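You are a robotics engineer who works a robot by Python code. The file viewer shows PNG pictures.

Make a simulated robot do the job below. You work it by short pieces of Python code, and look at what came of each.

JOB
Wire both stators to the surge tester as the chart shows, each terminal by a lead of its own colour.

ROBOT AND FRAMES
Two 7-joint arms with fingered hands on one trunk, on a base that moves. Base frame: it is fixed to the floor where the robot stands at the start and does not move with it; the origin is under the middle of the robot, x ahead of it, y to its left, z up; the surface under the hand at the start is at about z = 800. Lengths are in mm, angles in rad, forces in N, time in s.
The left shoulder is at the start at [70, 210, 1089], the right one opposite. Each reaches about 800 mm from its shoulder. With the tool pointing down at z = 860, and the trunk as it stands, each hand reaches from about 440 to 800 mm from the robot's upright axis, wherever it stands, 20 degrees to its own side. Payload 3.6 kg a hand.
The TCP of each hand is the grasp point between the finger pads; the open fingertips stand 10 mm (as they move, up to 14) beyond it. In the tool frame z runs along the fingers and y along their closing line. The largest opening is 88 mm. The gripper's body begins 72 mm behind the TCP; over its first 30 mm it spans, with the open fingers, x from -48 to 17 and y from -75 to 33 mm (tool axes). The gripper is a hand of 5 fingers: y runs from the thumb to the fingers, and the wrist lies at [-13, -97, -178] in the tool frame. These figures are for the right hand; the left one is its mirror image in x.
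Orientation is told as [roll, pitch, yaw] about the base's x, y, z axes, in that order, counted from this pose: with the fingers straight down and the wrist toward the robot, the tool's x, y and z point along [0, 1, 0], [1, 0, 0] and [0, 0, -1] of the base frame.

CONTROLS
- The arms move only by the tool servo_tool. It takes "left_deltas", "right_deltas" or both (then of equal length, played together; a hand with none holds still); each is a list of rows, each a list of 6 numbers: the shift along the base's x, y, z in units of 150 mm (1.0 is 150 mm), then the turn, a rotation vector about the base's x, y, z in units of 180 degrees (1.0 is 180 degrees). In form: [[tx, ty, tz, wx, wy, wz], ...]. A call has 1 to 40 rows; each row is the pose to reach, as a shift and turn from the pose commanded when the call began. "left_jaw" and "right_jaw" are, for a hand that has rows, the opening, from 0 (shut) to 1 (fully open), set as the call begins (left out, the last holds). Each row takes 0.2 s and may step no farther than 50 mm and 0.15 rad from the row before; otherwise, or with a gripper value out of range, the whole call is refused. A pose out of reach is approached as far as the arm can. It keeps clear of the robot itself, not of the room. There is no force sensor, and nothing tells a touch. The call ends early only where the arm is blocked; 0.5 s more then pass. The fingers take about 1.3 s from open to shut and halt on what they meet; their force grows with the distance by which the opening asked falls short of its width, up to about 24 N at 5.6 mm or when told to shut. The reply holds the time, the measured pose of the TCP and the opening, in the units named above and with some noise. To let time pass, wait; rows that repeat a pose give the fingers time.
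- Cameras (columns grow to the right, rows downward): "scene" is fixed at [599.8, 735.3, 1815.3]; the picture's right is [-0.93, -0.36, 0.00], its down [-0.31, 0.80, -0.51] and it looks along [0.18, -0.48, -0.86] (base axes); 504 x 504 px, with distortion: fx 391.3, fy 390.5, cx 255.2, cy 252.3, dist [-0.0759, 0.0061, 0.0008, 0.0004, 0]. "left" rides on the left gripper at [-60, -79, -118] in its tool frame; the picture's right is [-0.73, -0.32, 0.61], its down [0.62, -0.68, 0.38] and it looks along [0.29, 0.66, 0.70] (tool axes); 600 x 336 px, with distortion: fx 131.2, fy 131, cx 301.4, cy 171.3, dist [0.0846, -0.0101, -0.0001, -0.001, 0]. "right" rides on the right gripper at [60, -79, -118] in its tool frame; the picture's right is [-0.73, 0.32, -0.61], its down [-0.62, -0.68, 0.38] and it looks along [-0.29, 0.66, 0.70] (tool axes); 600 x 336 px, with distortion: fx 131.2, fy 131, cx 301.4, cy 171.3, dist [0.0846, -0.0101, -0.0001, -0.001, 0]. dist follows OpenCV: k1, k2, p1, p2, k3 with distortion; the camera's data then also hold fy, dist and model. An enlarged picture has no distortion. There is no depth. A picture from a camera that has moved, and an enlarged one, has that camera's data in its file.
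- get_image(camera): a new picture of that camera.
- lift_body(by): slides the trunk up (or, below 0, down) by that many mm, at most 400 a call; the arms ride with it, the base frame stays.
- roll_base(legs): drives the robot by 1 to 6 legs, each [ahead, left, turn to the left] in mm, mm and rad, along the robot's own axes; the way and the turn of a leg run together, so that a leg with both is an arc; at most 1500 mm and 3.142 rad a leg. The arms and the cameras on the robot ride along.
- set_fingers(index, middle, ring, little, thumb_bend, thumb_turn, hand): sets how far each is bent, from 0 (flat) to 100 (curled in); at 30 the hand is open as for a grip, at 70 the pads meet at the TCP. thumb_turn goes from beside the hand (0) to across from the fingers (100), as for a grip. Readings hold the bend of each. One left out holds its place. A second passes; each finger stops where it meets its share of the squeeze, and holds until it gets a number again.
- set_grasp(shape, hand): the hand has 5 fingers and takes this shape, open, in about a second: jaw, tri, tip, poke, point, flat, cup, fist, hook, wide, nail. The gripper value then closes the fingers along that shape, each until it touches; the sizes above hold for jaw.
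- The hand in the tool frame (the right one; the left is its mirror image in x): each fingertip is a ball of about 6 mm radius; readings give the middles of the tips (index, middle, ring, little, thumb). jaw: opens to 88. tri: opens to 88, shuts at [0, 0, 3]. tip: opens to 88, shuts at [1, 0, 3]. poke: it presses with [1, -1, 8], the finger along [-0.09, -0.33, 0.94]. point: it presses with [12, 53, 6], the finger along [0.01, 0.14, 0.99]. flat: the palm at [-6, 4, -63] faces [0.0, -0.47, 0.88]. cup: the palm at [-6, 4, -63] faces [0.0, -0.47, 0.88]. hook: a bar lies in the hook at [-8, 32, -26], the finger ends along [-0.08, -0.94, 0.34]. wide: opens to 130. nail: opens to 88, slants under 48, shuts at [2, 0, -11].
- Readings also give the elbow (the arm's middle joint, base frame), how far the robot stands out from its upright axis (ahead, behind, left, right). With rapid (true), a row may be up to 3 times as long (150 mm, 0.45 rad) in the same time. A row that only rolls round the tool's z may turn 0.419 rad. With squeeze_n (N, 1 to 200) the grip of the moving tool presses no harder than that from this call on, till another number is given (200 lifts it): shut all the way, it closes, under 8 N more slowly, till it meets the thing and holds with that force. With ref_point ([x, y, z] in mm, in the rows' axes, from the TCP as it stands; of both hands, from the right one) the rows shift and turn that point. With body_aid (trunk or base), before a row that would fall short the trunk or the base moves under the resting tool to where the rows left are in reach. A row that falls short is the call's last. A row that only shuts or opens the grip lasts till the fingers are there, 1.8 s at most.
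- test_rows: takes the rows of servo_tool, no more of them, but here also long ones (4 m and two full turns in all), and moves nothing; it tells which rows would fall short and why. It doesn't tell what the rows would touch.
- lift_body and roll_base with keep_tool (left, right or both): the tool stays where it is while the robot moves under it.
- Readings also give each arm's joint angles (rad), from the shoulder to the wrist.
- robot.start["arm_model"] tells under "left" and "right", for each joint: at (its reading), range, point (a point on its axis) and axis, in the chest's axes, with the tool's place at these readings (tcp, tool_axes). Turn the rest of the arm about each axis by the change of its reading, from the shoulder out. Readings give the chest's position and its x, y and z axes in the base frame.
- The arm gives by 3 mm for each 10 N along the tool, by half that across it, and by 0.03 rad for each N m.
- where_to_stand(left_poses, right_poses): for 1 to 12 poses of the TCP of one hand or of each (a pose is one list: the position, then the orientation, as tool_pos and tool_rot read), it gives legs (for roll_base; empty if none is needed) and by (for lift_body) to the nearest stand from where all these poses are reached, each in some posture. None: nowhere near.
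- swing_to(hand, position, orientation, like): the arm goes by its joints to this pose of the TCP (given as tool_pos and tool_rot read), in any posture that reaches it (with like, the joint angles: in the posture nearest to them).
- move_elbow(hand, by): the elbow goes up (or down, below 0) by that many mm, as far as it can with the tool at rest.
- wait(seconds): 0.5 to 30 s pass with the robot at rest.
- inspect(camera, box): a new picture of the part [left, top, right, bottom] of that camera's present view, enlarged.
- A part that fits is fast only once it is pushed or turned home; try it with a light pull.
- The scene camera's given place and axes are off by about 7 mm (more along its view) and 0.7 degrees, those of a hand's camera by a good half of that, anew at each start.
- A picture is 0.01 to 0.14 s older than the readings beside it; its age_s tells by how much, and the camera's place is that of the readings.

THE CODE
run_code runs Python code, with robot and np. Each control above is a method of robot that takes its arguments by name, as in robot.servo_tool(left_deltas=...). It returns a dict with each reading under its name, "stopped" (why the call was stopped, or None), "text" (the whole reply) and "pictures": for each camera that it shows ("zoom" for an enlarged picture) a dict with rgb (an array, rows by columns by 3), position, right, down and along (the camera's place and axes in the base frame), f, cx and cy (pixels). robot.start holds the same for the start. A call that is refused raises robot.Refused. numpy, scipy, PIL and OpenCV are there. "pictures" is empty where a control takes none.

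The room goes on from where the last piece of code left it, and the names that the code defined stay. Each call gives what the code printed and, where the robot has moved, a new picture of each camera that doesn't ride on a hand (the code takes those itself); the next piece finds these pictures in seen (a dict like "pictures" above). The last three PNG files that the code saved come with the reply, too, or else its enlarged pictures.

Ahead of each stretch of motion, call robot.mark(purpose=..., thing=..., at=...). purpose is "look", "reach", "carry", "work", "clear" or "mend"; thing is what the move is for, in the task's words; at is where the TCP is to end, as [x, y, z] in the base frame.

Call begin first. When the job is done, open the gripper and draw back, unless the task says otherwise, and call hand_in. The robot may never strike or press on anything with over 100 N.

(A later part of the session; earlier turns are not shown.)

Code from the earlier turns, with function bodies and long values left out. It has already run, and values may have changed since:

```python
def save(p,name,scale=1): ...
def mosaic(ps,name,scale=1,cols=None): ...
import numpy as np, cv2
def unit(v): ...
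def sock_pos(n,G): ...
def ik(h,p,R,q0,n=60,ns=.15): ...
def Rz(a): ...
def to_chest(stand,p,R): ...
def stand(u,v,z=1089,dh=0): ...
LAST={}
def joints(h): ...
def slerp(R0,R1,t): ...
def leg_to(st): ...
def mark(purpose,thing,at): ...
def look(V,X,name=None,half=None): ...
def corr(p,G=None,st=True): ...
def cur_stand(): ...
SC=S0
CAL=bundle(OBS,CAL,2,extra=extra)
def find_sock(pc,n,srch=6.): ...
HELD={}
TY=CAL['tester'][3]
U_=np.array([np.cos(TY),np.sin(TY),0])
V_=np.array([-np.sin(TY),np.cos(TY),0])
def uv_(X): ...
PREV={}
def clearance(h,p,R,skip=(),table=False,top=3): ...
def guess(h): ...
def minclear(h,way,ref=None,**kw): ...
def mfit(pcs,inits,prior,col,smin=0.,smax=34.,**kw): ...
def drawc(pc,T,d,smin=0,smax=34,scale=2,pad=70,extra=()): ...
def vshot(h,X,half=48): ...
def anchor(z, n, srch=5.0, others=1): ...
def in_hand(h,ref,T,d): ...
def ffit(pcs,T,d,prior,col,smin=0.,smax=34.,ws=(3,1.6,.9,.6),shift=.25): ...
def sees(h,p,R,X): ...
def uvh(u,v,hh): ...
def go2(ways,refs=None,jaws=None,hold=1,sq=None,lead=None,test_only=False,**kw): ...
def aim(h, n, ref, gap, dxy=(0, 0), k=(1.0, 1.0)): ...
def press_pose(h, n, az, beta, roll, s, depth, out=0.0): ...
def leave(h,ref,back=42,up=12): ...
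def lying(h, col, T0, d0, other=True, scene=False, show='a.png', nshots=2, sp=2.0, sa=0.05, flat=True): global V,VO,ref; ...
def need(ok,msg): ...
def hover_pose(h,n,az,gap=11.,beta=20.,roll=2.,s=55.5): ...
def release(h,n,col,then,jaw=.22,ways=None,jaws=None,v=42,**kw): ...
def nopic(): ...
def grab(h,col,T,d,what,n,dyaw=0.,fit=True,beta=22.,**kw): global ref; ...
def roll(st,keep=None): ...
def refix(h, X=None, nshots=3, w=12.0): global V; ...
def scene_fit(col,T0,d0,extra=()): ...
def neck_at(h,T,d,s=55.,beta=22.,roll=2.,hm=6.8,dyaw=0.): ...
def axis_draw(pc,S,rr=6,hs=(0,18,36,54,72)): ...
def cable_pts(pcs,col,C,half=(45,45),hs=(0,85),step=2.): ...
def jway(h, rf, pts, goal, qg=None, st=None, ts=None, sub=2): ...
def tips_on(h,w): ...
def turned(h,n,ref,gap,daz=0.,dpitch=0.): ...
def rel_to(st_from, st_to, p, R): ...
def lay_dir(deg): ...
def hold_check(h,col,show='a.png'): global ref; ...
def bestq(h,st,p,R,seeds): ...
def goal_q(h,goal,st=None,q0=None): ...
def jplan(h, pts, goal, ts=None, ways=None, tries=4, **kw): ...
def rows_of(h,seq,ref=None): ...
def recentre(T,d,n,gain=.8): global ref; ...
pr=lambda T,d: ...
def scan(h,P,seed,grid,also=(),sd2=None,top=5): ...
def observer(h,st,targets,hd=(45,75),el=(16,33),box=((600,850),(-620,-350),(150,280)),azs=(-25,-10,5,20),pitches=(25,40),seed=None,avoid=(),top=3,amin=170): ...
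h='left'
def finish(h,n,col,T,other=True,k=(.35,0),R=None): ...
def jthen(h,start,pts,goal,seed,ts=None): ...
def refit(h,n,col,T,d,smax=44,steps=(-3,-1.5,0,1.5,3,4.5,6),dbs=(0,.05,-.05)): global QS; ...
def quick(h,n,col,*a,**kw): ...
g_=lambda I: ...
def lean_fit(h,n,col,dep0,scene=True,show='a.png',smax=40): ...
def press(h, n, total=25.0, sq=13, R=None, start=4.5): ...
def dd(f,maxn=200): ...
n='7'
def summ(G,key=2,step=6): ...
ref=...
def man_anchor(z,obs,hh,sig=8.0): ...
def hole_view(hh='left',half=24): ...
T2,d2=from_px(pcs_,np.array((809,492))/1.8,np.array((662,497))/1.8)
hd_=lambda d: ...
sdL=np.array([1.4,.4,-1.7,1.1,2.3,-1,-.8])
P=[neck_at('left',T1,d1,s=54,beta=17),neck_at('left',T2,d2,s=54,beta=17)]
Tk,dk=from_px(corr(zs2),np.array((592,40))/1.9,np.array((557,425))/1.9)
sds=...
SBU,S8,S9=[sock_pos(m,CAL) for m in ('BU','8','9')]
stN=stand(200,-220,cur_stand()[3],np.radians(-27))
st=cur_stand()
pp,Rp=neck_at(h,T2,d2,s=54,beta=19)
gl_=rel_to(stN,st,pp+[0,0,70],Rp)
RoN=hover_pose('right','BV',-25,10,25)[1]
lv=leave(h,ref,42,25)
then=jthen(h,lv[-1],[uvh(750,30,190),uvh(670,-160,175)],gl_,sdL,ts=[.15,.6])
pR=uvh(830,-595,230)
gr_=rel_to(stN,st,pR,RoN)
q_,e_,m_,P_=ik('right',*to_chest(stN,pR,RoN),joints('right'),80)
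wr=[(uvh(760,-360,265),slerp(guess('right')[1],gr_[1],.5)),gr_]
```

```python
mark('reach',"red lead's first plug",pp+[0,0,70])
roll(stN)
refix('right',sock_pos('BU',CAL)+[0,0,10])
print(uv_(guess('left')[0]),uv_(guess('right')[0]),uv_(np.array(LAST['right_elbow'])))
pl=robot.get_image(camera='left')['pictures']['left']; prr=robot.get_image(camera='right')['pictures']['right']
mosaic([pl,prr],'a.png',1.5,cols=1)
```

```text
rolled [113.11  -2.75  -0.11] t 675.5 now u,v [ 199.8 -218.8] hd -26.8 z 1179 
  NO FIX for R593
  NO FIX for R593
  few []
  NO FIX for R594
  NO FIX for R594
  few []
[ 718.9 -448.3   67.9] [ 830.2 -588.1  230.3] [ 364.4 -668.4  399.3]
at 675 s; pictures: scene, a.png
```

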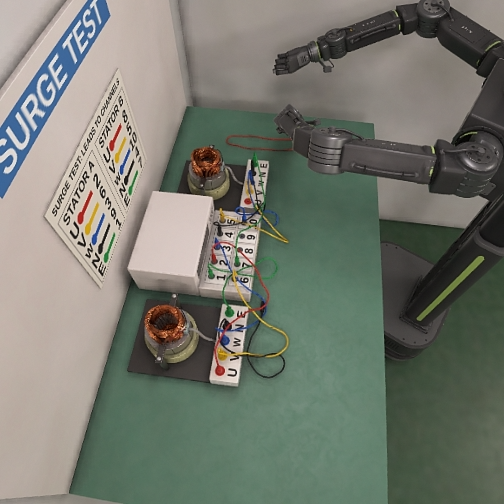

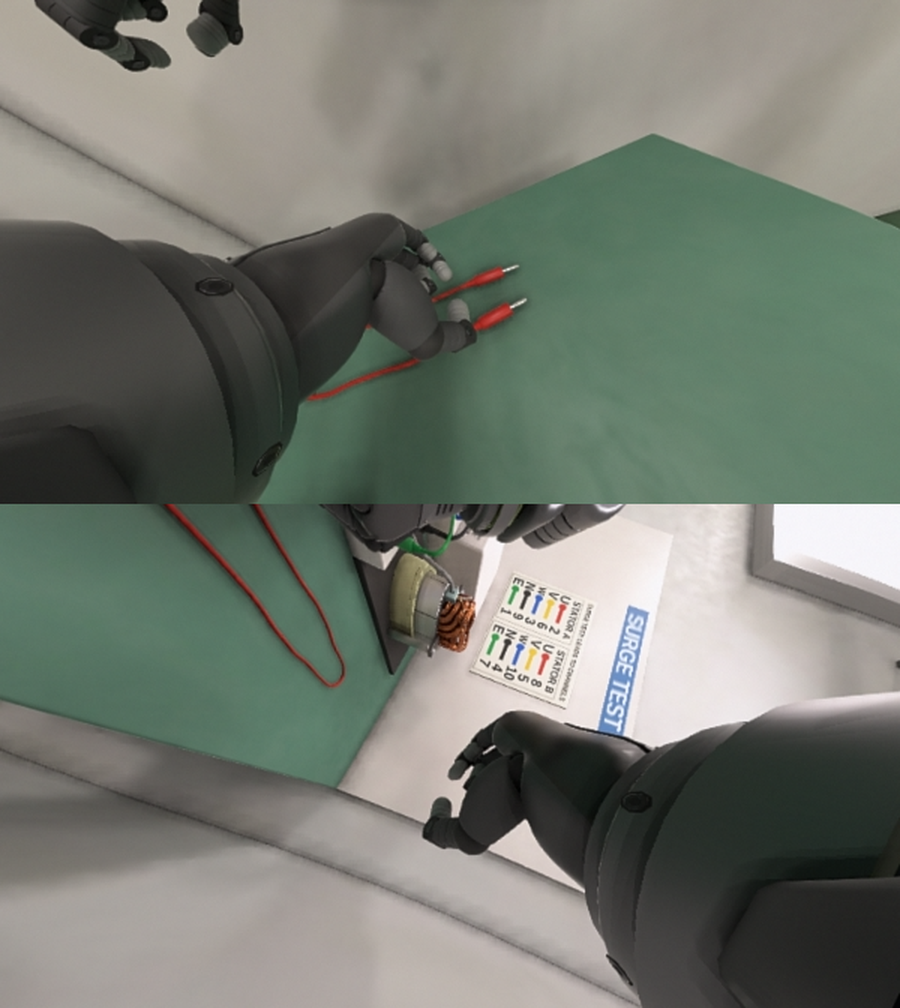

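```python
ref=guess(h)
T,d=lying(h,'r',T2,d2,other=False,sp=4.0)
need(CM['q'][0]>.5,'fit')
pp,Rp=neck_at(h,T,d,s=54,beta=19)
print(uv_(pp),uv_(ref[0]))
go2({h:[(pp+[0,0,11],Rp)]},{h:ref},v=16,v0=6,acc=6,v1=3)
T,d=lying(h,'r',T,d,other=False)
```

```text
NO FIX for L595
  NO FIX for L595
  plug [ 667.3 -456.3    6.5] yaw -166.9 slope 0.0 moved [-0.1  5.7  0.4] q [0.83] fix [] [0. 0. 0.]
[ 719.4 -445.8   -3.9] [ 718.2 -446.8   67.8]
7 rows left t 677.0 off [ 1.8 -0.7 -1.4] q [ 1.38  0.41 -2.    1.16  2.37 -0.46 -0.58] gap 33.1 
  NO FIX for L596
  NO FIX for L596
  plug [ 668.2 -457.     7.7] yaw -167.4 slope 1.1 moved [ 1.1 -0.4  1.3] q [0.75] fix [] [0. 0. 0.]
at 677 s; pictures: scene, a.png
```

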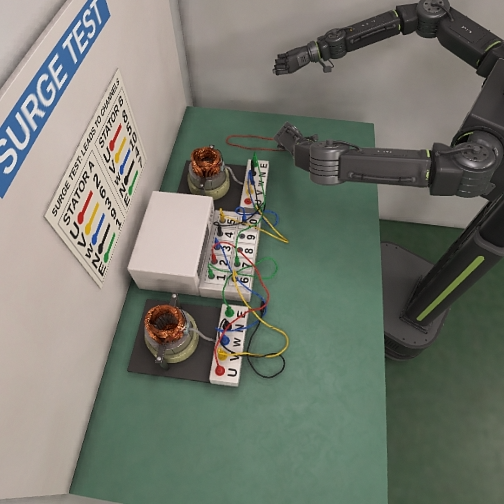

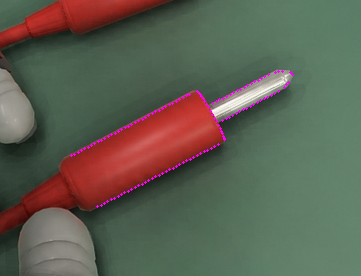

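```python
n='BU'; S=sock_pos(n,CAL)
grab(h,'r',T,d,"red lead's first plug",n,fit=False,beta=19)
```

```text
4 rows left t 678.0 off [ 0.1 -1.2  1.8] q [ 1.36  0.39 -1.98  1.12  2.37 -0.48 -0.6 ] gap 33.2 
  t 679.2 asked [0. 0. 0.] moved [-0.9 -0.9 -0.7] thumb [-1.3, -11.9, -12.2] gap 16.8 
  t 680.4 asked [ 0  0 23] moved [-1.4 -0.8 20.9] thumb [-1.5, -10.7, -10.9] gap 14.9 
  lifted {'beta': 12.6, 'skew': -6.6, 's': 54.8, 'out': -0.2, 'y': -3.3, 'gap': 14.9} [0.86]
at 680 s; pictures: scene, a.png
```

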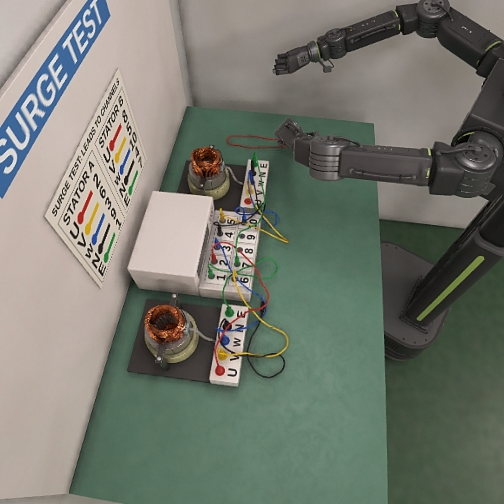

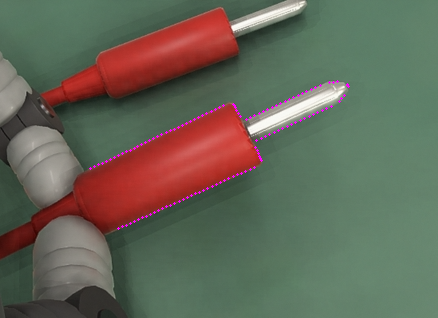

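```python
def resamp(P,step):
    P=np.array(P,float); L=np.r_[0,np.cumsum(np.linalg.norm(np.diff(P,axis=0),axis=1))]; s=np.linspace(0,L[-1],int(L[-1]/step)+1)
    return np.c_[[np.interp(s,L,P[:,i]) for i in range(P.shape[1])]].T
C0=resamp(np.array([uv_(x)[:2] for x in P_ if False]+[(724,-452),(765,-443),(820,-432),(877,-429),(914,-432),(960,-439),(975,-444),(983,-460),(976,-480),(959,-487),(901,-492),(814,-488),(718,-499)]),8)
def trail(C,path):
    C=C.copy(); l=np.linalg.norm(C[1]-C[0]); W=resamp(path,2)
    for x in W:
        k=int(max(0,(x[2]*0.55)//l))
        C[:k+1]=x[:2]
        for i in range(k+1,len(C)):
            e=C[i]-C[i-1]; D=np.linalg.norm(e)
            if D>l: C[i]=C[i-1]+e*l/D
    return C
I=np.full((700,700,3),255,np.uint8); f=lambda x:(int(1100-x[0]),int(x[1]+600))
cv2.rectangle(I,f((887,-345)),f((817,-130)),(0,0,0),1); cv2.rectangle(I,f((957,-106)),f((817,100)),(0,0,0),1)
paths=[[(720,-446,20),(620,-400,50),(590,-260,90),(700,-175,150),(865,-162,150)],[(720,-446,20),(640,-380,50),(640,-200,110),(740,-160,160),(865,-162,150)],[(720,-446,20),(660,-350,70),(740,-200,160),(865,-162,150)]]
for pa,c in zip(paths,[(255,0,0),(0,150,0),(0,0,255)]):
    C=trail(C0,pa); cv2.polylines(I,[np.array([f(x) for x in C])],False,c,2); cv2.polylines(I,[np.array([f(x) for x in pa])],False,c,1)
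mosaic([I],'a.png')
```

```text
at 680 s; pictures: a.png
```

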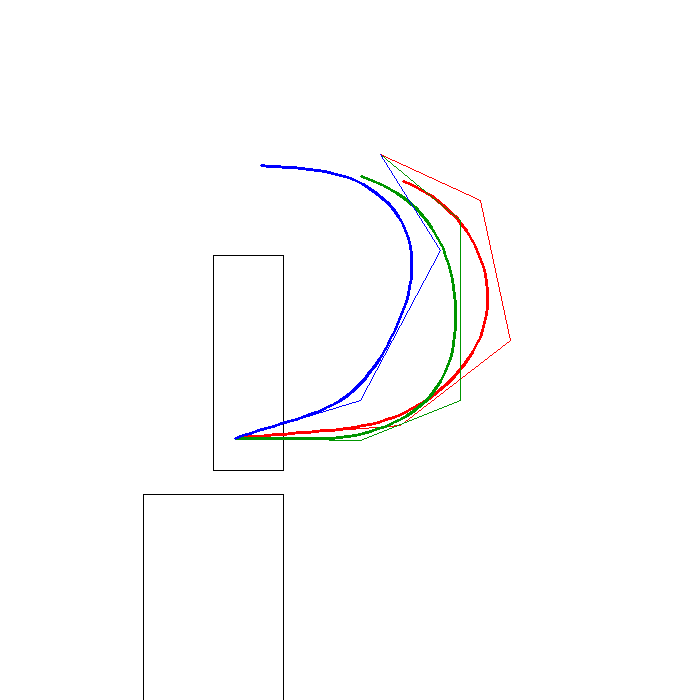

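```python
def peel(C,path):
    C=np.c_[C,np.zeros(len(C))]; l=np.linalg.norm(C[1]-C[0]); W=resamp(path,3)
    for x in W:
        Lk=np.arange(len(C))*l; D=np.hypot(np.linalg.norm(C[:,:2]-x[:2],axis=1),0)+ (x[2]*0.62)
        ok=np.where(D<=Lk+1e-6)[0]
        if len(ok)==0:
            e=unit(C[-1,:2]-x[:2]); end=x[:2]+e*(Lk[-1]-x[2]*.62); k=len(C)-1; C[-1,:2]=end
        else: k=ok[0]
        s=np.clip((Lk[:k]-x[2]*.62)/max(1e-6,Lk[k]-x[2]*.62),0,1)[:,None]
        C[:k,:2]=x[:2]+(C[k,:2]-x[:2])*s
    return C[:,:2]
I=np.full((700,700,3),255,np.uint8)
cv2.rectangle(I,f((887,-345)),f((817,-130)),(0,0,0),1); cv2.rectangle(I,f((957,-106)),f((817,100)),(0,0,0),1)
paths=[[(720,-446,20),(600,-380,50),(580,-230,110),(700,-175,170),(865,-162,170)],[(720,-446,20),(640,-380,50),(640,-190,130),(740,-160,170),(865,-162,170)],[(720,-446,20),(660,-350,70),(740,-200,160),(865,-162,170)]]
for pa,c in zip(paths,[(255,0,0),(0,150,0),(0,0,255)]):
    C=peel(C0,pa); cv2.polylines(I,[np.array([f(x) for x in C])],False,c,2); cv2.polylines(I,[np.array([f(x) for x in pa])],False,c,1)
mosaic([I],'a.png')
```

```text
at 680 s; pictures: a.png
```

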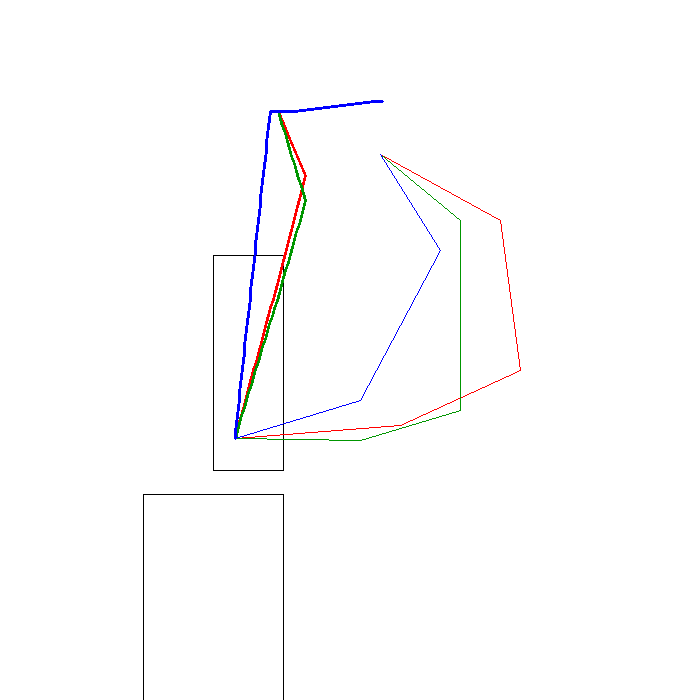

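```python
st=cur_stand()
ph,Rh=hover_pose(h,n,-3,13,15)
pre=ph-48*U_+[0,0,62]
avoid=[ph,ph+Rh@np.array([13,-97,-178.]),ph+Rh@np.array([0,40,-60.]),pre+Rh@np.array([0,40,-60.])]
got=observer('right',st,[S+[0,0,10]],hd=(50,75),el=(22,34),box=((720,880),(-480,-280),(200,280)),avoid=avoid,amin=140,top=6)
w=jplan(h,[uvh(650,-380,55),uvh(650,-230,130),uvh(730,-170,170)],(pre,Rh),ts=[.1,.5,.82])
print(tips_on(h,w))
for az in (-8,-3,3):
    a=press_pose(h,n,az,15,2,55.5,18); print(az,clearance(h,a[0],a[1],skip=(n,)))
zs=look(SC,S+[0,0,30],half=26); mosaic([axis_draw(corr(zs),S)],'a.png',1.7)
```

```text
(np.int64(840), np.int64(-360), np.int64(200), -25, 25) ['d310 hd50 el26'] 0.48 elbow [ 438. -572.  335.]
   (np.int64(880), np.int64(-360), np.int64(200), -10, 25) ['d315 hd63 el26'] 0.37 elbow [ 454. -545.  370.]
   (np.int64(840), np.int64(-320), np.int64(240), -10, 25) ['d324 hd52 el33'] 0.44 elbow [ 445. -564.  398.]
   (np.int64(840), np.int64(-360), np.int64(200), -25, 40) ['d327 hd51 el32'] 0.39 elbow [ 450. -551.  413.]
   (np.int64(840), np.int64(-360), np.int64(240), -25, 25) ['d329 hd50 el33'] 0.49 elbow [ 440. -576.  372.]
   (np.int64(840), np.int64(-360), np.int64(200), -10, 25) ['d333 hd56 el24'] 0.52 elbow [ 435. -586.  365.]
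  plan 22 rows, goal [ 1.37  1.45 -1.9   2.11  2.43  0.52 -2.4 ] margin 0.16 0.4 clear (72.7, 'cuff', 'blkB', 0)
[[631.0, -410.0, 54.0], [597.0, -370.0, 71.0], [594.0, -295.0, 93.0], [596.0, -229.0, 113.0], [645.0, -203.0, 117.0], [698.0, -172.0, 124.0], [756.0, -165.0, 122.0], [814.0, -156.0, 122.0]]
-8 [(8.1, 'idip', 'BV'), (8.5, 'idip', 'BV'), (9.3, 'ipip', 'BV')]
-3 [(6.4, 'ipip', 'BV'), (7.6, 'idip', 'BV'), (7.6, 'mpip', 'BV')]
3 [(2.8, 'ipip', 'BV'), (4.7, 'mpip', 'BV'), (5.4, 'ipip', 'BV')]
at 680 s; pictures: scene, a.png
```

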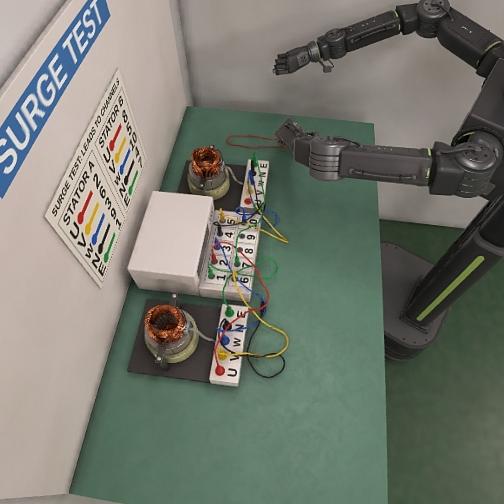

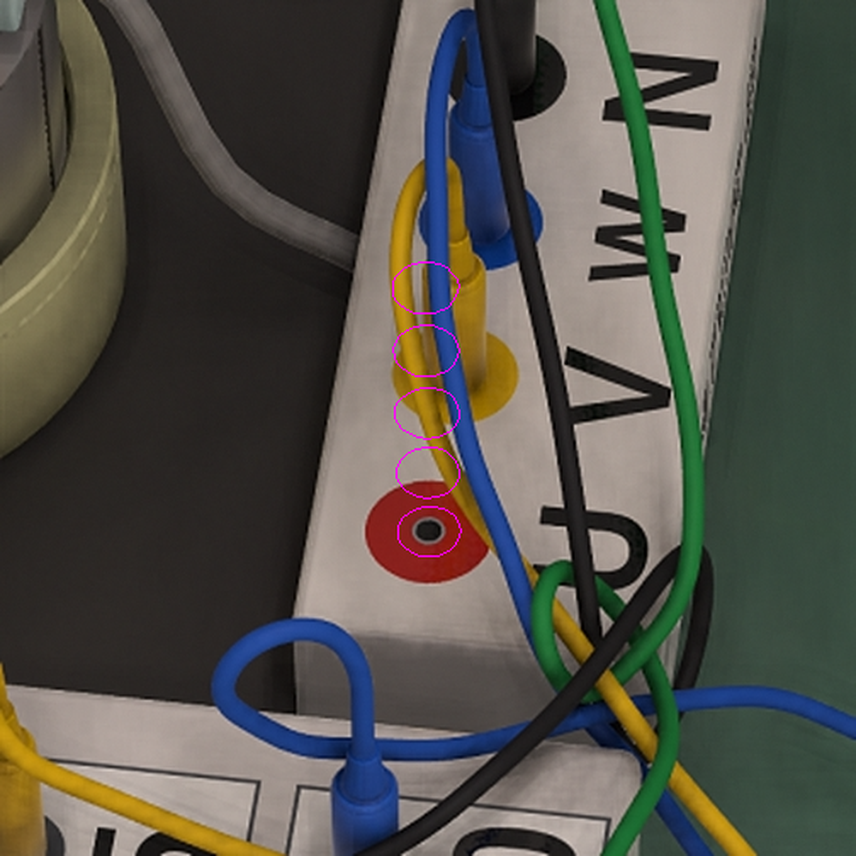

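```python
ph,Rh=hover_pose(h,n,-6,13,15)
pre=ph-48*U_+[0,0,62]
w=jplan(h,[uvh(655,-380,55),uvh(665,-240,130),uvh(740,-175,170)],(pre,Rh),ts=[.1,.5,.82])
for ex in ([],[(ph+[0,0,55],Rh),(ph,Rh)],[(ph+[0,0,55],Rh),(ph,Rh),(ph-[0,0,35],Rh)]):
    go2({h:w+ex},{h:ref},v=28,w=.11,v0=7,acc=8,v1=3,test_only=True)
po,Ro=got[5]
wr=[(po,Ro)]
go2({h:w,'right':wr},{h:ref},v=28,w=.11,v0=7,acc=8,v1=3,lead={'right':9},test_only=True)
for p_,R_ in w: print(uv_(p_).round(), uv_(p_+R_@np.array([13,-97,-178.])).round(), uv_(p_+R_@np.array([-60,-79,-118.])).round())
print(uv_(po),uv_(po+Ro@np.array([-13,-97,-178.])),uv_(po+Ro@np.array([60,-79,-118.])))
```

```text
plan 22 rows, goal [ 1.35  1.46 -1.88  2.09  2.33  0.45 -2.32] margin 0.21 0.42 clear (72.6, 'cuff', 'blkB', 0)
25 rows every row is in reach {'left': {'err': 0.9, 'margin': 0.21, 'end': 0.42, 'elbow_min': 1088, 'q': [-0.03, 1.31, -0.33, 2.09, -0.33, -0.29, 0.16]}}
28 rows every row is in reach {'left': {'err': 1.1, 'margin': 0.21, 'end': 0.73, 'elbow_min': 1030, 'q': [0.14, 1.09, -0.47, 1.78, -0.39, -0.1, 0.06]}}
29 rows every row is in reach {'left': {'err': 1.2, 'margin': 0.21, 'end': 0.82, 'elbow_min': 1000, 'q': [0.09, 0.98, -0.41, 1.69, -0.47, -0.03, 0.03]}}
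25 rows every row is in reach {'left': {'err': 0.9, 'margin': 0.21, 'end': 0.42, 'elbow_min': 1088, 'q': [-0.03, 1.31, -0.33, 2.09, -0.33, -0.29, 0.16]}, 'right': {'err': 0.0, 'margin': 0.52, 'end': 0.52, 'elbow_min': 1162, 'q': [1.54, 0.12, -1.87, 1.28, 0.27, -0.15, 0.14]}}
[ 687. -414.   38.] [ 741. -296.  194.] [ 656. -328.  162.]
[ 655. -380.   55.] [ 718. -257.  204.] [ 631. -284.  173.]
[ 660. -310.   92.] [ 686. -156.  222.] [ 608. -192.  178.]
[ 665. -240.  130.] [634. -72. 240.] [ 579. -122.  179.]
[ 702. -208.  150.] [623. -47. 246.] [595. -99. 170.]
[ 740. -175.  170.] [619. -32. 249.] [621. -77. 164.]
[ 784. -170.  173.] [643. -40. 241.] [663. -76. 154.]
[ 827. -165.  176.] [670. -49. 231.] [706. -74. 146.]
[ 840. -360.  200.] [ 669.2 -431.4  283.6] [ 696.  -414.6  192.7]
at 680 s; pictures: scene
```

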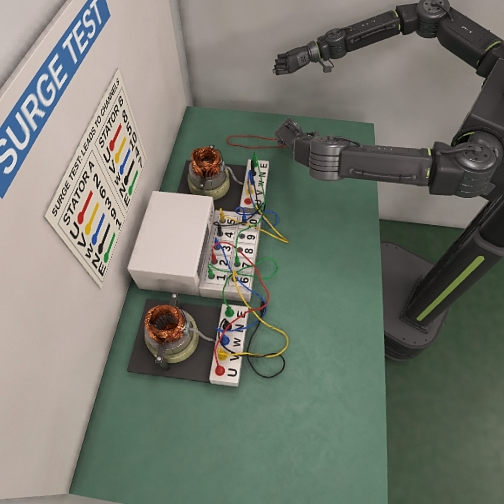

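```python
r=go2({h:w,'right':wr},{h:ref},v=28,w=.11,v0=7,acc=8,v1=3,lead={'right':9})
if r:
    ref=w[-1]
    hold_check(h,'r',show='c.png')
    refix('right',S+[0,0,10])
    zl=vshot(h,S+[0,0,40],70); zr=vshot('right',S+[0,0,40],38); zs=look(SC,uvh(800,-280,40),half=62)
    mosaic([axis_draw(corr(zl),S),axis_draw(corr(zr),S)],'a.png',1.6,cols=1); mosaic([axis_draw(corr(zs),S)],'b.png',1.7)
```

```text
25 rows left t 686.4 off [ 0.5 -1.1 -0.6] q [ 1.96  1.39 -2.54  2.12  2.27  0.55 -2.19] gap 13.2 
25 rows right t 686.4 off [0.3 0.8 1.5] q [ 1.57  0.14 -1.89  1.31  0.21 -0.16  0.23] gap 31.0 
  hold {'beta': -2.5, 'skew': -11.8, 's': 55.3, 'out': 2.8, 'y': -3.0, 'gap': 13.2} [0.76]
  base off [3.3616 1.1904 0.0006] hand [ 0.012  0.029 -0.819 -0.     0.    -0.   ] ['1', '2', '4', '5', '7', '8', 'BE', 'BN', 'BU', 'BV', 'BW'] rms 0.51
  base off [ 3.1746  1.5187 -0.0002] hand [-0.002  0.003 -0.619 -0.001  0.    -0.   ] ['1', '2', '5', '7', '8', 'BE', 'BN', 'BU', 'BV', 'BW'] rms 0.45
at 686 s; pictures: scene, c.png, a.png, b.png
```

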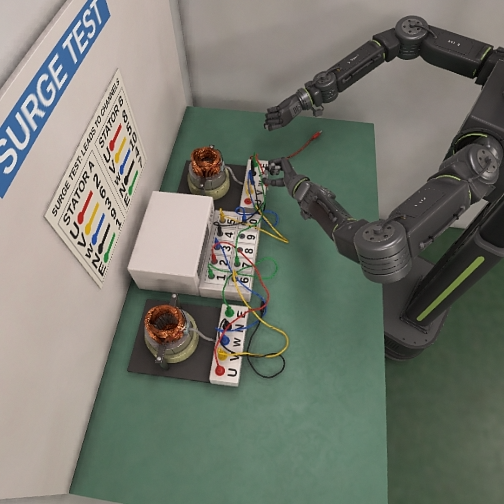

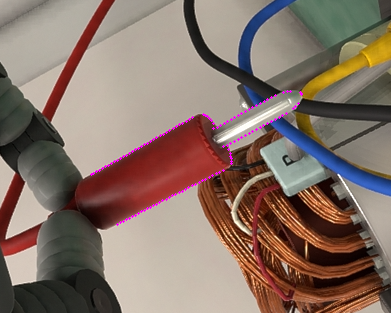

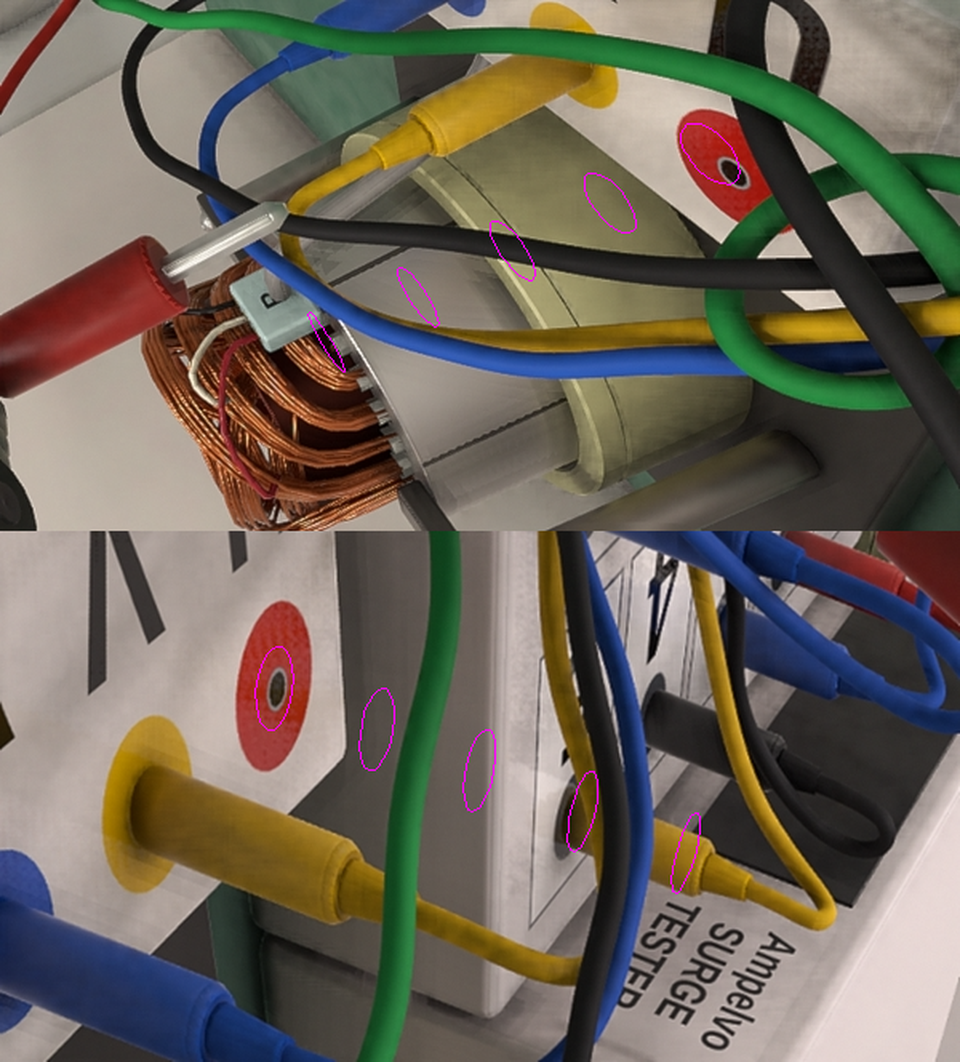

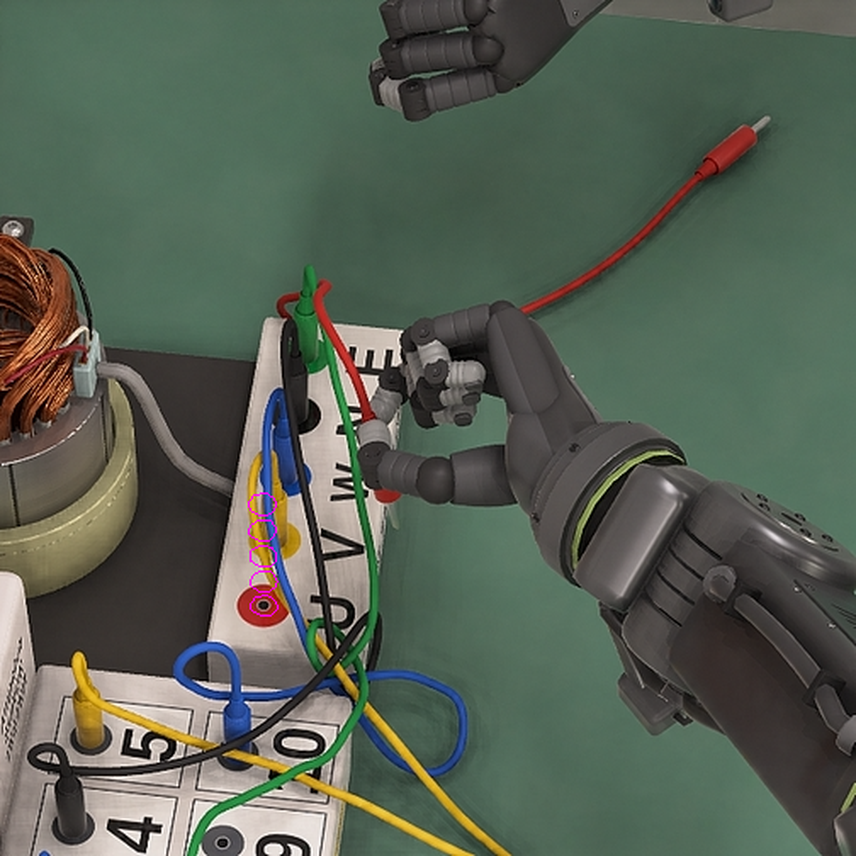

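```python
for z_,hh in ((zl,'left'),(zr,'right')):
    pc_,g_2=anchor(z_,n,srch=9.0,others=1); print(hh,g_2,CAL['st:'+z_['station']].round(3))
    if g_2: PREV[hh]=CAL['st:'+z_['station']].copy()
print(find_sock(corr(zl),n,9.0))
pl_,pr_=corr(zl),corr(zr); ps_=corr(look(SC,S+[0,0,40],half=24))
for c in 'ybg':
    G=cable_pts([pr_,ps_],c,S,half=(60,36),hs=(0,90),step=1.0); print(c,'R+S'); summ(G,1,8)
nopic()
```

```text
left [] [ 3.15   5.378 -1.516  0.001  0.006 -0.002]
right [('BU', 0.0)] [ 0.048 -0.02  -0.629 -0.001  0.    -0.   ]
None
y R+S
   [  4. -33.  18.] [ 5.  2. 17.] 2377
   [  6. -26.  22.] [ 2.  2. 15.] 1350
   [ -3. -15.  56.] [ 6.  2. 20.] 138
   [-6. -9. 71.] [ 2.  2. 10.] 509
   [-3.  0. 66.] [ 7.  2. 13.] 898
   [-2.  7. 66.] [ 6.  2. 14.] 811
   [-7. 16. 69.] [ 6.  2. 14.] 583
   [-6. 23. 67.] [ 5.  2. 12.] 389
   [-7. 31. 65.] [2. 2. 4.] 111
   [-11.  36.  62.] [1. 0. 1.] 11
b R+S
   [ -3. -32.  74.] [4. 2. 1.] 200
   [ -6. -24.  72.] [5. 2. 1.] 209
   [ -7. -16.  70.] [6. 2. 1.] 263
   [-4. -9. 67.] [5. 2. 1.] 93
   [-3. -0. 64.] [1. 2. 2.] 89
   [-6.  8. 60.] [1. 2. 2.] 94
   [-9. 16. 55.] [1. 2. 2.] 105
   [-13.  23.  48.] [2. 2. 2.] 106
   [-16.  32.  55.] [ 2.  3. 15.] 69
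   [-13.  36.  73.] [1. 0. 4.] 39
g R+S
   [-39. -33.  45.] [1. 2. 1.] 91
   [-42. -25.  42.] [1. 2. 1.] 81
   [-43. -20.  40.] [0. 0. 1.] 7
at 686 s; pictures: a.png
```

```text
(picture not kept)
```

```python
pc=man_anchor(zl,[(S,(733/1.6,173/1.6),.2)],'left')
hold_check(h,'r',None)
p,R=ref; Tt,dt=HELD[h]; Tw,dw=p+R@Tt,R@dt
print('tip rel',np.array([(Tw-S)@U_,(Tw-S)@V_,(Tw-S)[2]]).round(1))
zr=vshot('right',Tw-25*dw,30); pr2=corr(zr); zs=look(SC,Tw-25*dw,half=16)
mosaic([drawc(pr2,Tw,dw,0,44,scale=2,pad=50),drawc(corr(zs),Tw,dw,0,44,scale=2,pad=50)],'a.png')
```

```text
shift [-0.8  -4.65  0.79] res px [[-0.0, -0.0]] [ 2.354  0.725 -0.729  0.001  0.006 -0.002]
  hold {'beta': -2.8, 'skew': -12.0, 's': 55.5, 'out': 2.8, 'y': -3.0, 'gap': 13.2} [0.75]
tip rel [-60.9  10.3  77.1]
at 686 s; pictures: a.png
```

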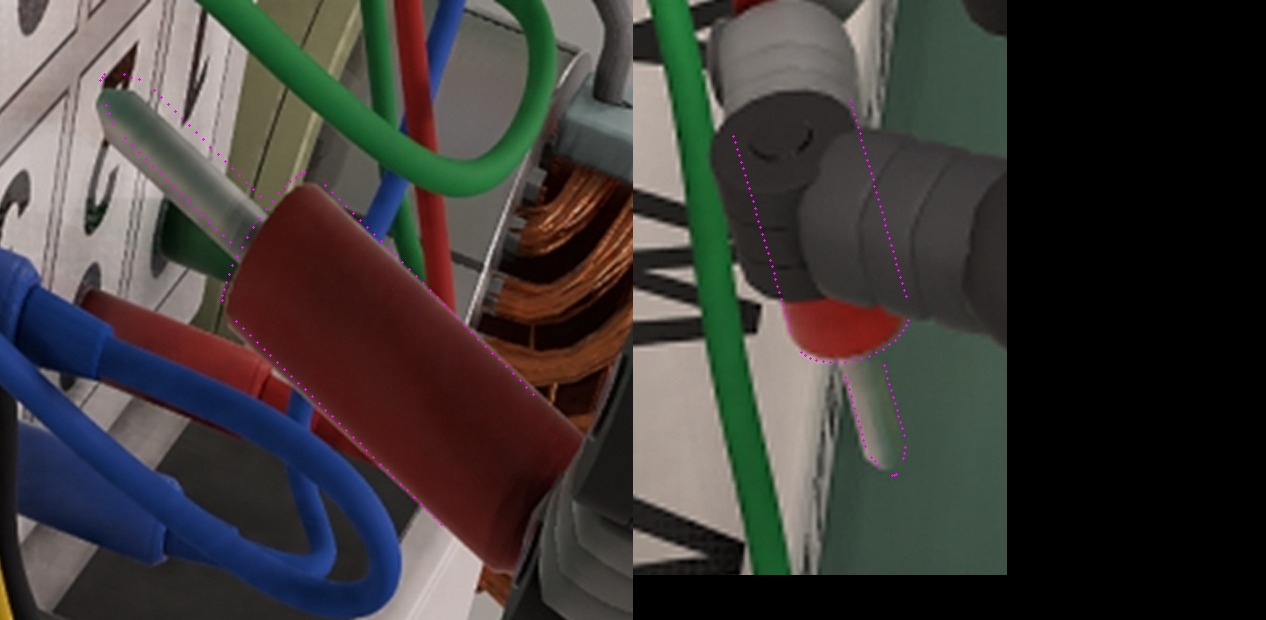

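```python
kk=(.35,.35)
a1=aim(h,n,ref,78,dxy=(10*U_)[:2],k=kk); a2=aim(h,n,ref,33,dxy=(10*U_)[:2],k=kk); a3=aim(h,n,ref,14,k=kk); a4=aim(h,n,ref,-18,k=kk)
print([uv_(a[0]).round() for a in (a1,a2,a3,a4)])
print(minclear(h,[a1,a2,a3],ref,skip=(n,)))
pf=a4[0]+(a4[1]@HELD[h][0]-a4[1]@pcen(h))*[1,1,0]
print(clearance(h,pf,a4[1],skip=(n,),top=5), uv_(pf+a4[1]@np.array([-60,-79,-118.])))
go2({h:[a1,a2,a3]},{h:ref},v=14,w=.1,v0=6,acc=6,v1=3,blend=6,test_only=True)
go2({h:[a1,a2,a3,(pf-[0,0,8],a4[1])]},{h:ref},v=14,w=.1,v0=6,acc=6,v1=3,blend=6,test_only=True)
```

```text
[array([ 893., -174.,  179.]), array([ 893., -174.,  134.]), array([ 883., -174.,  115.]), array([ 883., -174.,   83.])]
((19.2, 'idip', 'BV', 10), 11)
[(9.3, 'idip', 'BV'), (9.8, 'ipip', 'BV'), (9.9, 'idip', 'BV'), (10.7, 'ipip', 'BV'), (11.5, 'mpip', 'BV')] [760.2 -74.7  34.3]
12 rows every row is in reach {'left': {'err': 0.0, 'margin': 0.14, 'end': 0.69, 'elbow_min': 1119, 'q': [1.18, 1.22, -1.87, 1.72, 1.81, 0.63, -1.8]}}
15 rows every row is in reach {'left': {'err': 0.0, 'margin': 0.14, 'end': 0.72, 'elbow_min': 1097, 'q': [1.03, 1.18, -1.81, 1.63, 1.7, 0.69, -1.73]}}
at 686 s; pictures: scene
```

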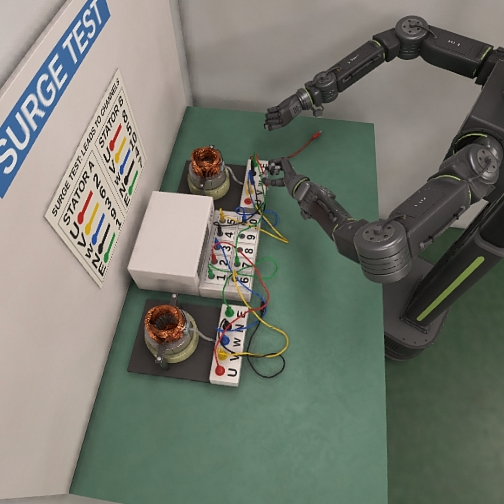

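```python
r=go2({h:[a1,a2]},{h:ref},v=14,w=.1,v0=6,acc=6,v1=3,blend=6)
if r:
    ref=a2
    hold_check(h,'r',None)
    zl=vshot(h,S+[0,0,40],62); zr=vshot('right',S+[0,0,40],38); zs=look(SC,uvh(850,-260,60),half=42)
    mosaic([axis_draw(corr(zl),S),axis_draw(corr(zr),S)],'a.png',1.6,cols=1); mosaic([axis_draw(corr(zs),S)],'b.png',1.7)
```

```text
11 rows left t 688.9 off [ 2.4 -3.4  0.7] q [ 1.44  1.21 -2.14  1.74  1.88  0.67 -1.8 ] gap 12.3 
  hold {'beta': -2.4, 'skew': -11.5, 's': 56.0, 'out': 2.2, 'y': -3.7, 'gap': 12.3} [0.42]
at 689 s; pictures: scene, a.png, b.png
```

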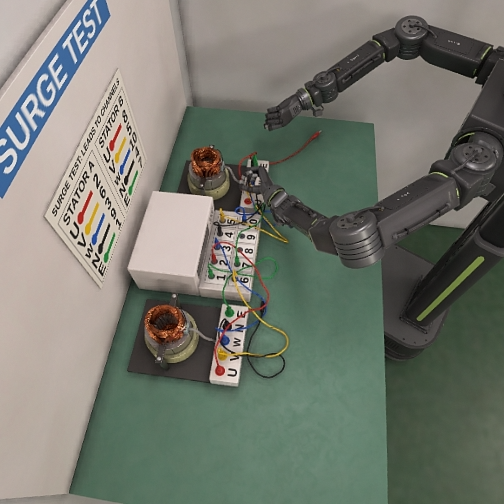

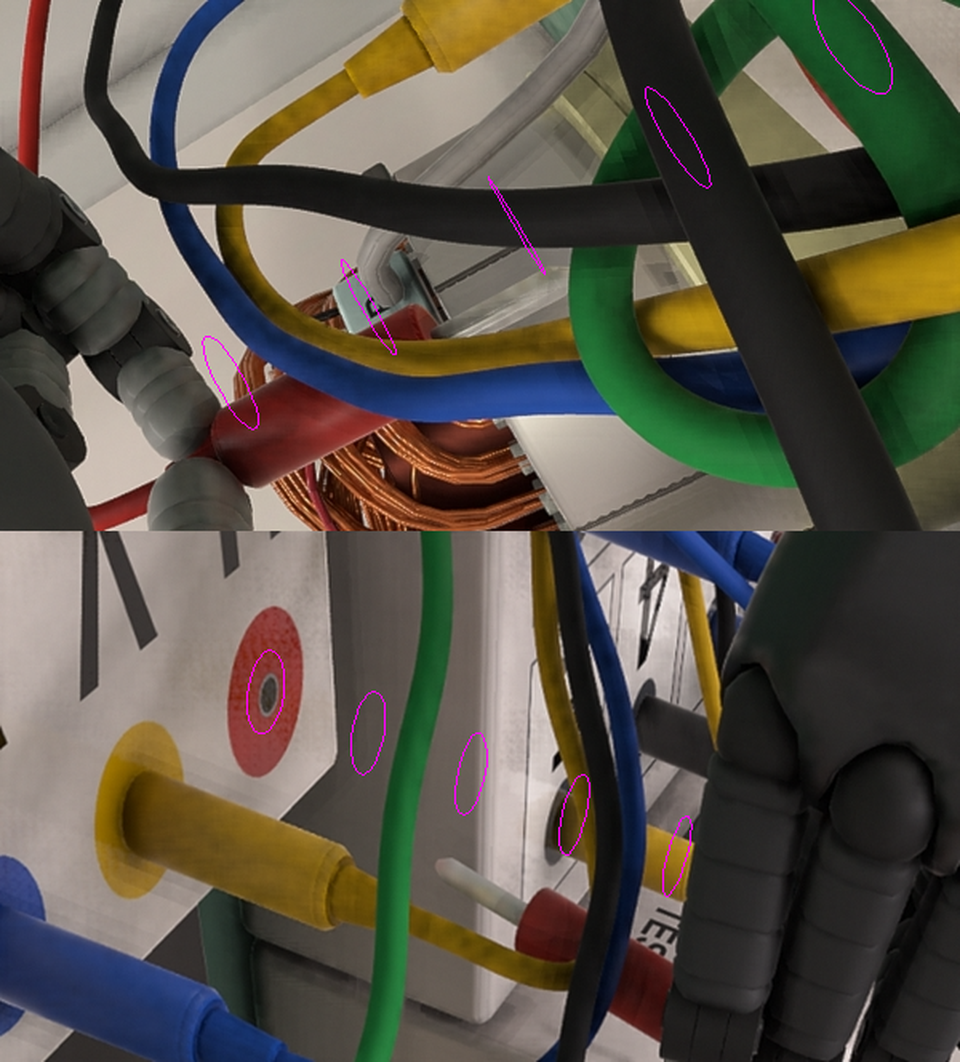

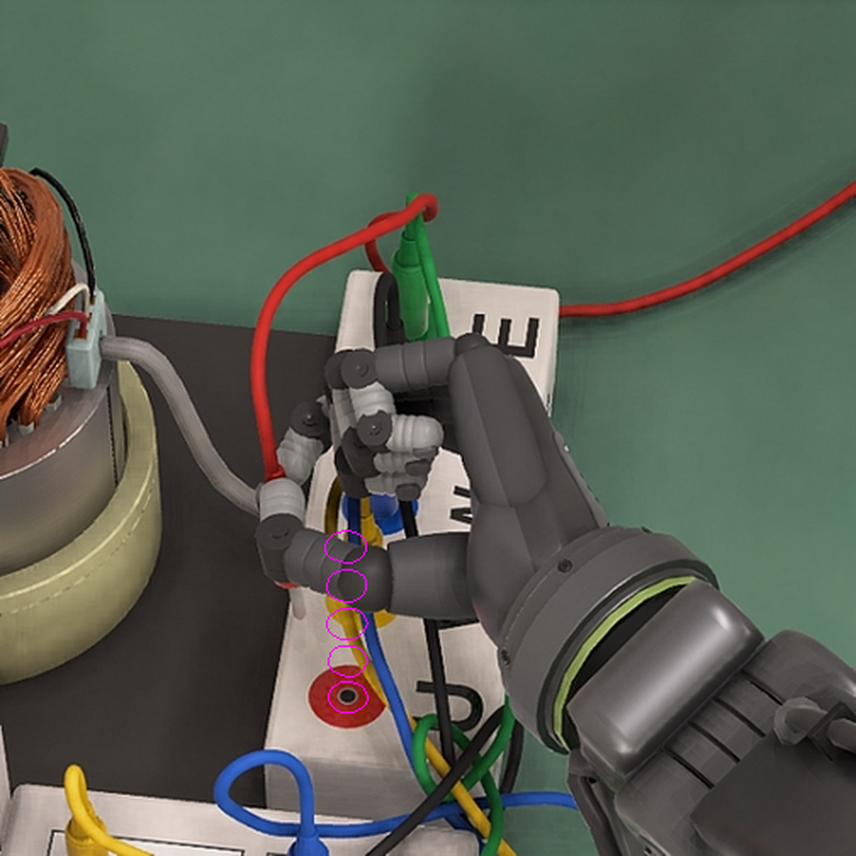

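```python
dd(ffit); dd(mfit); dd(in_hand); dd(hold_check)
```

```text
make_cell make_cell make_cell make_cell 
 np .array T float (2) =>T unit + NULL d (1) =>d len + NULL pcs (1) =>n np .array build_list:0 (0, 0, -0.6) list_extend (1) =>b0 np .tile b0, n 1 build_tuple:2 (2) =>sh np .broadcast_to smax, n (2) =>smax 5 3 n * + =>NP 
 ws get_iter for_iter =>wmm 
 frame + NULL d (1) unpack_sequence =>a =>b build_list:0 =>M, T 20 d * - =>C 
 enumerate + NULL pcs (1) get_iter for_iter unpack_sequence =>k =>pc 
 contour + NULL pc T d smin, smax k [] (5) unpack_sequence =>X =>U =>N =>body =>s pc 'f' [] C pc 'position' [] - pc 'along' [] @ / =>sc U sh, k None 2 build_slice:2 build_tuple:2 [] sc * + sh, k 2 build_tuple:2 [] body * None None build_slice:2 None build_tuple:2 [] N * + =>U 
 edges2 + NULL pc U N max + NULL 2.0 wmm sc * (2) np .where body col 'k' != & 0.5 1.5 (3) (5) unpack_sequence =>o =>g np .minimum g 0.1 / 1 (2) g 0.03 > * =>wt 
 body_mask + NULL pc col (2) =>m np .round U o max + NULL 2 0.9 sc * (2) - None None build_slice:2 None build_tuple:2 [] N * + (1) .astype int (1) =>Pin m np .clip Pin None None build_slice:2 1 build_tuple:2 [] 0 m .shape 0 [] 1 - (3) np .clip Pin None None build_slice:2 0 build_tuple:2 [] 0 m .shape 1 [] 1 - (3) build_tuple:2 [] =>ins wt np .where body np .where ins 1 col 'k' bool(==) pop_jump_if_false 0.3 jump_forward 0.15 (3) np .where ins col 'k' != & 0.3 0.75 (3) (3) *= =>wt 
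 np .zeros len + NULL X (1) NP build_tuple:2 (1) =>J X C - d @ =>ax pj + NULL pc X (2) =>U0 X C - a @ =>ra X C - b @ =>rb_ 
 enumerate + NULL np .array build_list:0 (1.0, 0, 0) list_extend (1) np .array build_list:0 (0, 1.0, 0) list_extend (1) np .array build_list:0 (0, 0, 1.0) list_extend (1) np .outer ax a (2) np .outer ra d (2) - 20 / np .outer ax b (2) np .outer rb_ d (2) - 20 / build_list:5 (1) get_iter for_iter unpack_sequence =>j =>dX pj + NULL pc X 0.1 dX * + (2) U0 - N * .sum 1 (1) 10 * J None None build_slice:2 j build_tuple:2 => jump_backward end_for 
 N sc * J None None build_slice:2 5 3 k * + 7 3 k * + build_slice:2 build_tuple:2 => body J None None build_slice:2 7 3 k * + build_tuple:2 => M .append J o wt sc body build_tuple:5 (1) jump_backward 
 end_for 
 C a b d build_tuple:4 <code object <lambda> at 0x7fb1e5b5dde0, file "<string>", line 44> make_function set_function_attribute =>un 
 prior T d (2) =>r0 np .stack range + NULL 5 (1) get_iter j swap build_list:0 swap get_iter for_iter =>j prior un np .eye 5 (1) j [] 0.1 * (1) (0) r0 - 10 * list_append jump_backward end_for swap =>j 1 (2) =>Jp np .zeros NP, NP build_tuple:2 (1) =>H0 Jp .T Jp @ H0 None 5 build_slice:2 None 5 build_slice:2 build_tuple:2 => np .zeros NP (1) =>g0 Jp .T unary_negative r0 @ g0 None 5 => 
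 range + NULL n (1) get_iter for_iter =>k 
 1 np .array k to_bool pop_jump_if_false shift jump_forward 0.01 build_list:1 2 * 0.35 build_list:1 + (1) 2 ** / =>w_ 5 3 k * + np .arange 3 (1) + =>i w_ H0 i i build_tuple:2 => w_ unary_negative sh, k [] b0 - * g0 i => jump_backward 
 end_for 
 np .zeros NP (1) =>x 
 range + NULL 7 (1) get_iter for_iter =>it 
 H0 .copy (0) =>H g0 .copy (0) =>gg 
 M get_iter for_iter unpack_sequence =>J =>o =>wt =>sc =>_ 
 max + NULL 0.6 wmm sc * 0.6 * 1 it + / (2) =>c o J x @ - =>e wt 2 ** 1 e c / 2 ** + / max + NULL 0.8 c 0.5 * (2) 2 ** / 2 / =>W H J .T J W None None build_slice:2 None build_tuple:2 [] * @ += =>H gg J .T W o * @ += =>gg jump_backward 
 end_for 
 np .linalg .solve H gg (2) =>x jump_backward 
 end_for 
 un x (1) unpack_sequence =>T =>d sh x 5 None binary_slice .reshape n 3 (2) += =>sh jump_backward 
 end_for 
 M get_iter J o wt sc _ swap build_list:0 swap get_iter for_iter unpack_sequence =>J =>o =>wt =>sc =>_ float + NULL wt np .exp -0.5 o J x @ - max + NULL 0.7 0.17 sc * (2) / 2 ** * (1) * .sum (0) len + NULL o (1) / (1) list_append jump_backward end_for =>q =>sc =>wt =>o =>J =>_ np .linalg .inv H (1) =>Ci np .c_ np .eye 3 (1) a b build_tuple:3 [] =>Jt sh CM 'sh' => 
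 T d q np .sqrt np .diag Jt Ci None 5 build_slice:2 None 5 build_slice:2 build_tuple:2 [] @ Jt .T @ (1) 

 build_list:0 =>R_ 
 inits get_iter for_iter unpack_sequence =>T, d 
 ffit + NULL pcs, T d, prior col, smin smax build_tuple:7 build_map:0 kw dict_merge (1) =>r 
 R_ .append sum + NULL r 2 [] (1) 0.004 np .sum prior r 0 [] r 1 [] (2) 2 ** (1) * - r build_tuple:2 (1) jump_backward 
 end_for 
 max + NULL R_ <code object <lambda> at 0x7fb1e58f41f0, file "<string>", line 63> make_function ('key',) (2) 1 [] return_value 
 push_exc_info 
 Exception check_exc_match pop_jump_if_false =>e pop_except None =>e delete_fast jump_backward 
 None =>e delete_fast reraise 
 reraise 
 copy pop_except reraise

 ref unpack_sequence =>p, R T, p - R @ d, R @ =>dt, Tt Tt pcen + NULL h (1) - dt @ =>s, Tt s, dt * - pcen + NULL h (1) - =>c np .arctan2 dt 2 [] SGN h [] dt 0 [] * (2) =>be SGN h [] unary_negative c 0 [] * np .sin be (1) * c 2 [] np .cos be (1) * + =>out 
 Tt, dt dict + NULL np .degrees be (1) np .degrees np .arcsin dt 1 [] (1) (1) s, out c 1 [] tipgap + NULL h (1) ('beta', 'skew', 's', 'out', 'y', 'gap') (6) .items (0) get_iter k v swap build_map:0 swap get_iter for_iter unpack_sequence =>k, v k round + NULL float + NULL v (1) 1 (2) map_add jump_backward end_for swap =>v =>k build_tuple:3 return_value 
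 swap 
 swap =>v =>k reraise

 make_cell make_cell make_cell make_cell make_cell 
 guess + NULL h (1) unpack_sequence =>p, R HELD h [] unpack_sequence =>Tt, dt vshot + NULL h, p R, Tt 28 dt * - @ + 62 (3) =>z corr + NULL z (1) =>pc tool_at + NULL z 'station' [] (1) =>ref ref unpack_sequence =>p, R p, R Tt @ + R, dt @ swap =>T0 =>d0 Tt pcen + NULL h (1) - dt @ =>s0 T0 s0 d0 * - =>P0, R None None build_slice:2 1 build_tuple:2 [] =>yv np .cross yv d0 (2) =>o0 LAST h '_fingertips' + [] =>tp, p R pcen + NULL h (1) 0 tp 0 [] 1 [] tp 4 [] 1 [] + 2 / 0 build_list:3 + @ + =>C 
 C T0 d0 o0 yv build_tuple:5 <code object prior at 0x7fb1e5fdaf50, file "code270", line 12> make_function set_function_attribute =>prior 
 mfit + NULL pc build_list:1 (0, 0.12, -0.12, 0.25, -0.25, 0.4, -0.4) get_iter db sk dd swap build_list:0 swap get_iter for_iter =>db (0, 0.12, -0.12) get_iter get_iter for_iter =>sk unit + NULL d0 db o0 * + sk yv * + (1) =>dd, P0 s0, dd * + dd build_tuple:2 list_append jump_backward end_for jump_backward end_for swap =>dd =>sk =>db prior, col 0 46 (6) unpack_sequence =>T =>d =>q =>sd in_hand + NULL h ref T d (4) unpack_sequence =>Tt, dt =>info 
 q 0 [] 0.35 bool(>) pop_jump_if_false Tt, dt build_tuple:2 HELD h => 
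 print + NULL '  hold' info np .round q 2 (2) (3) 
 show to_bool pop_jump_if_false mosaic + NULL drawc + NULL pc T d 0 46 1 90 ('scale', 'pad') (7) build_list:1 show (2) 
 info q 0 [] build_tuple:2 return_value 
 swap 
 swap =>dd =>sk =>db reraise
at 689 s; pictures: none, as the robot has not moved
```

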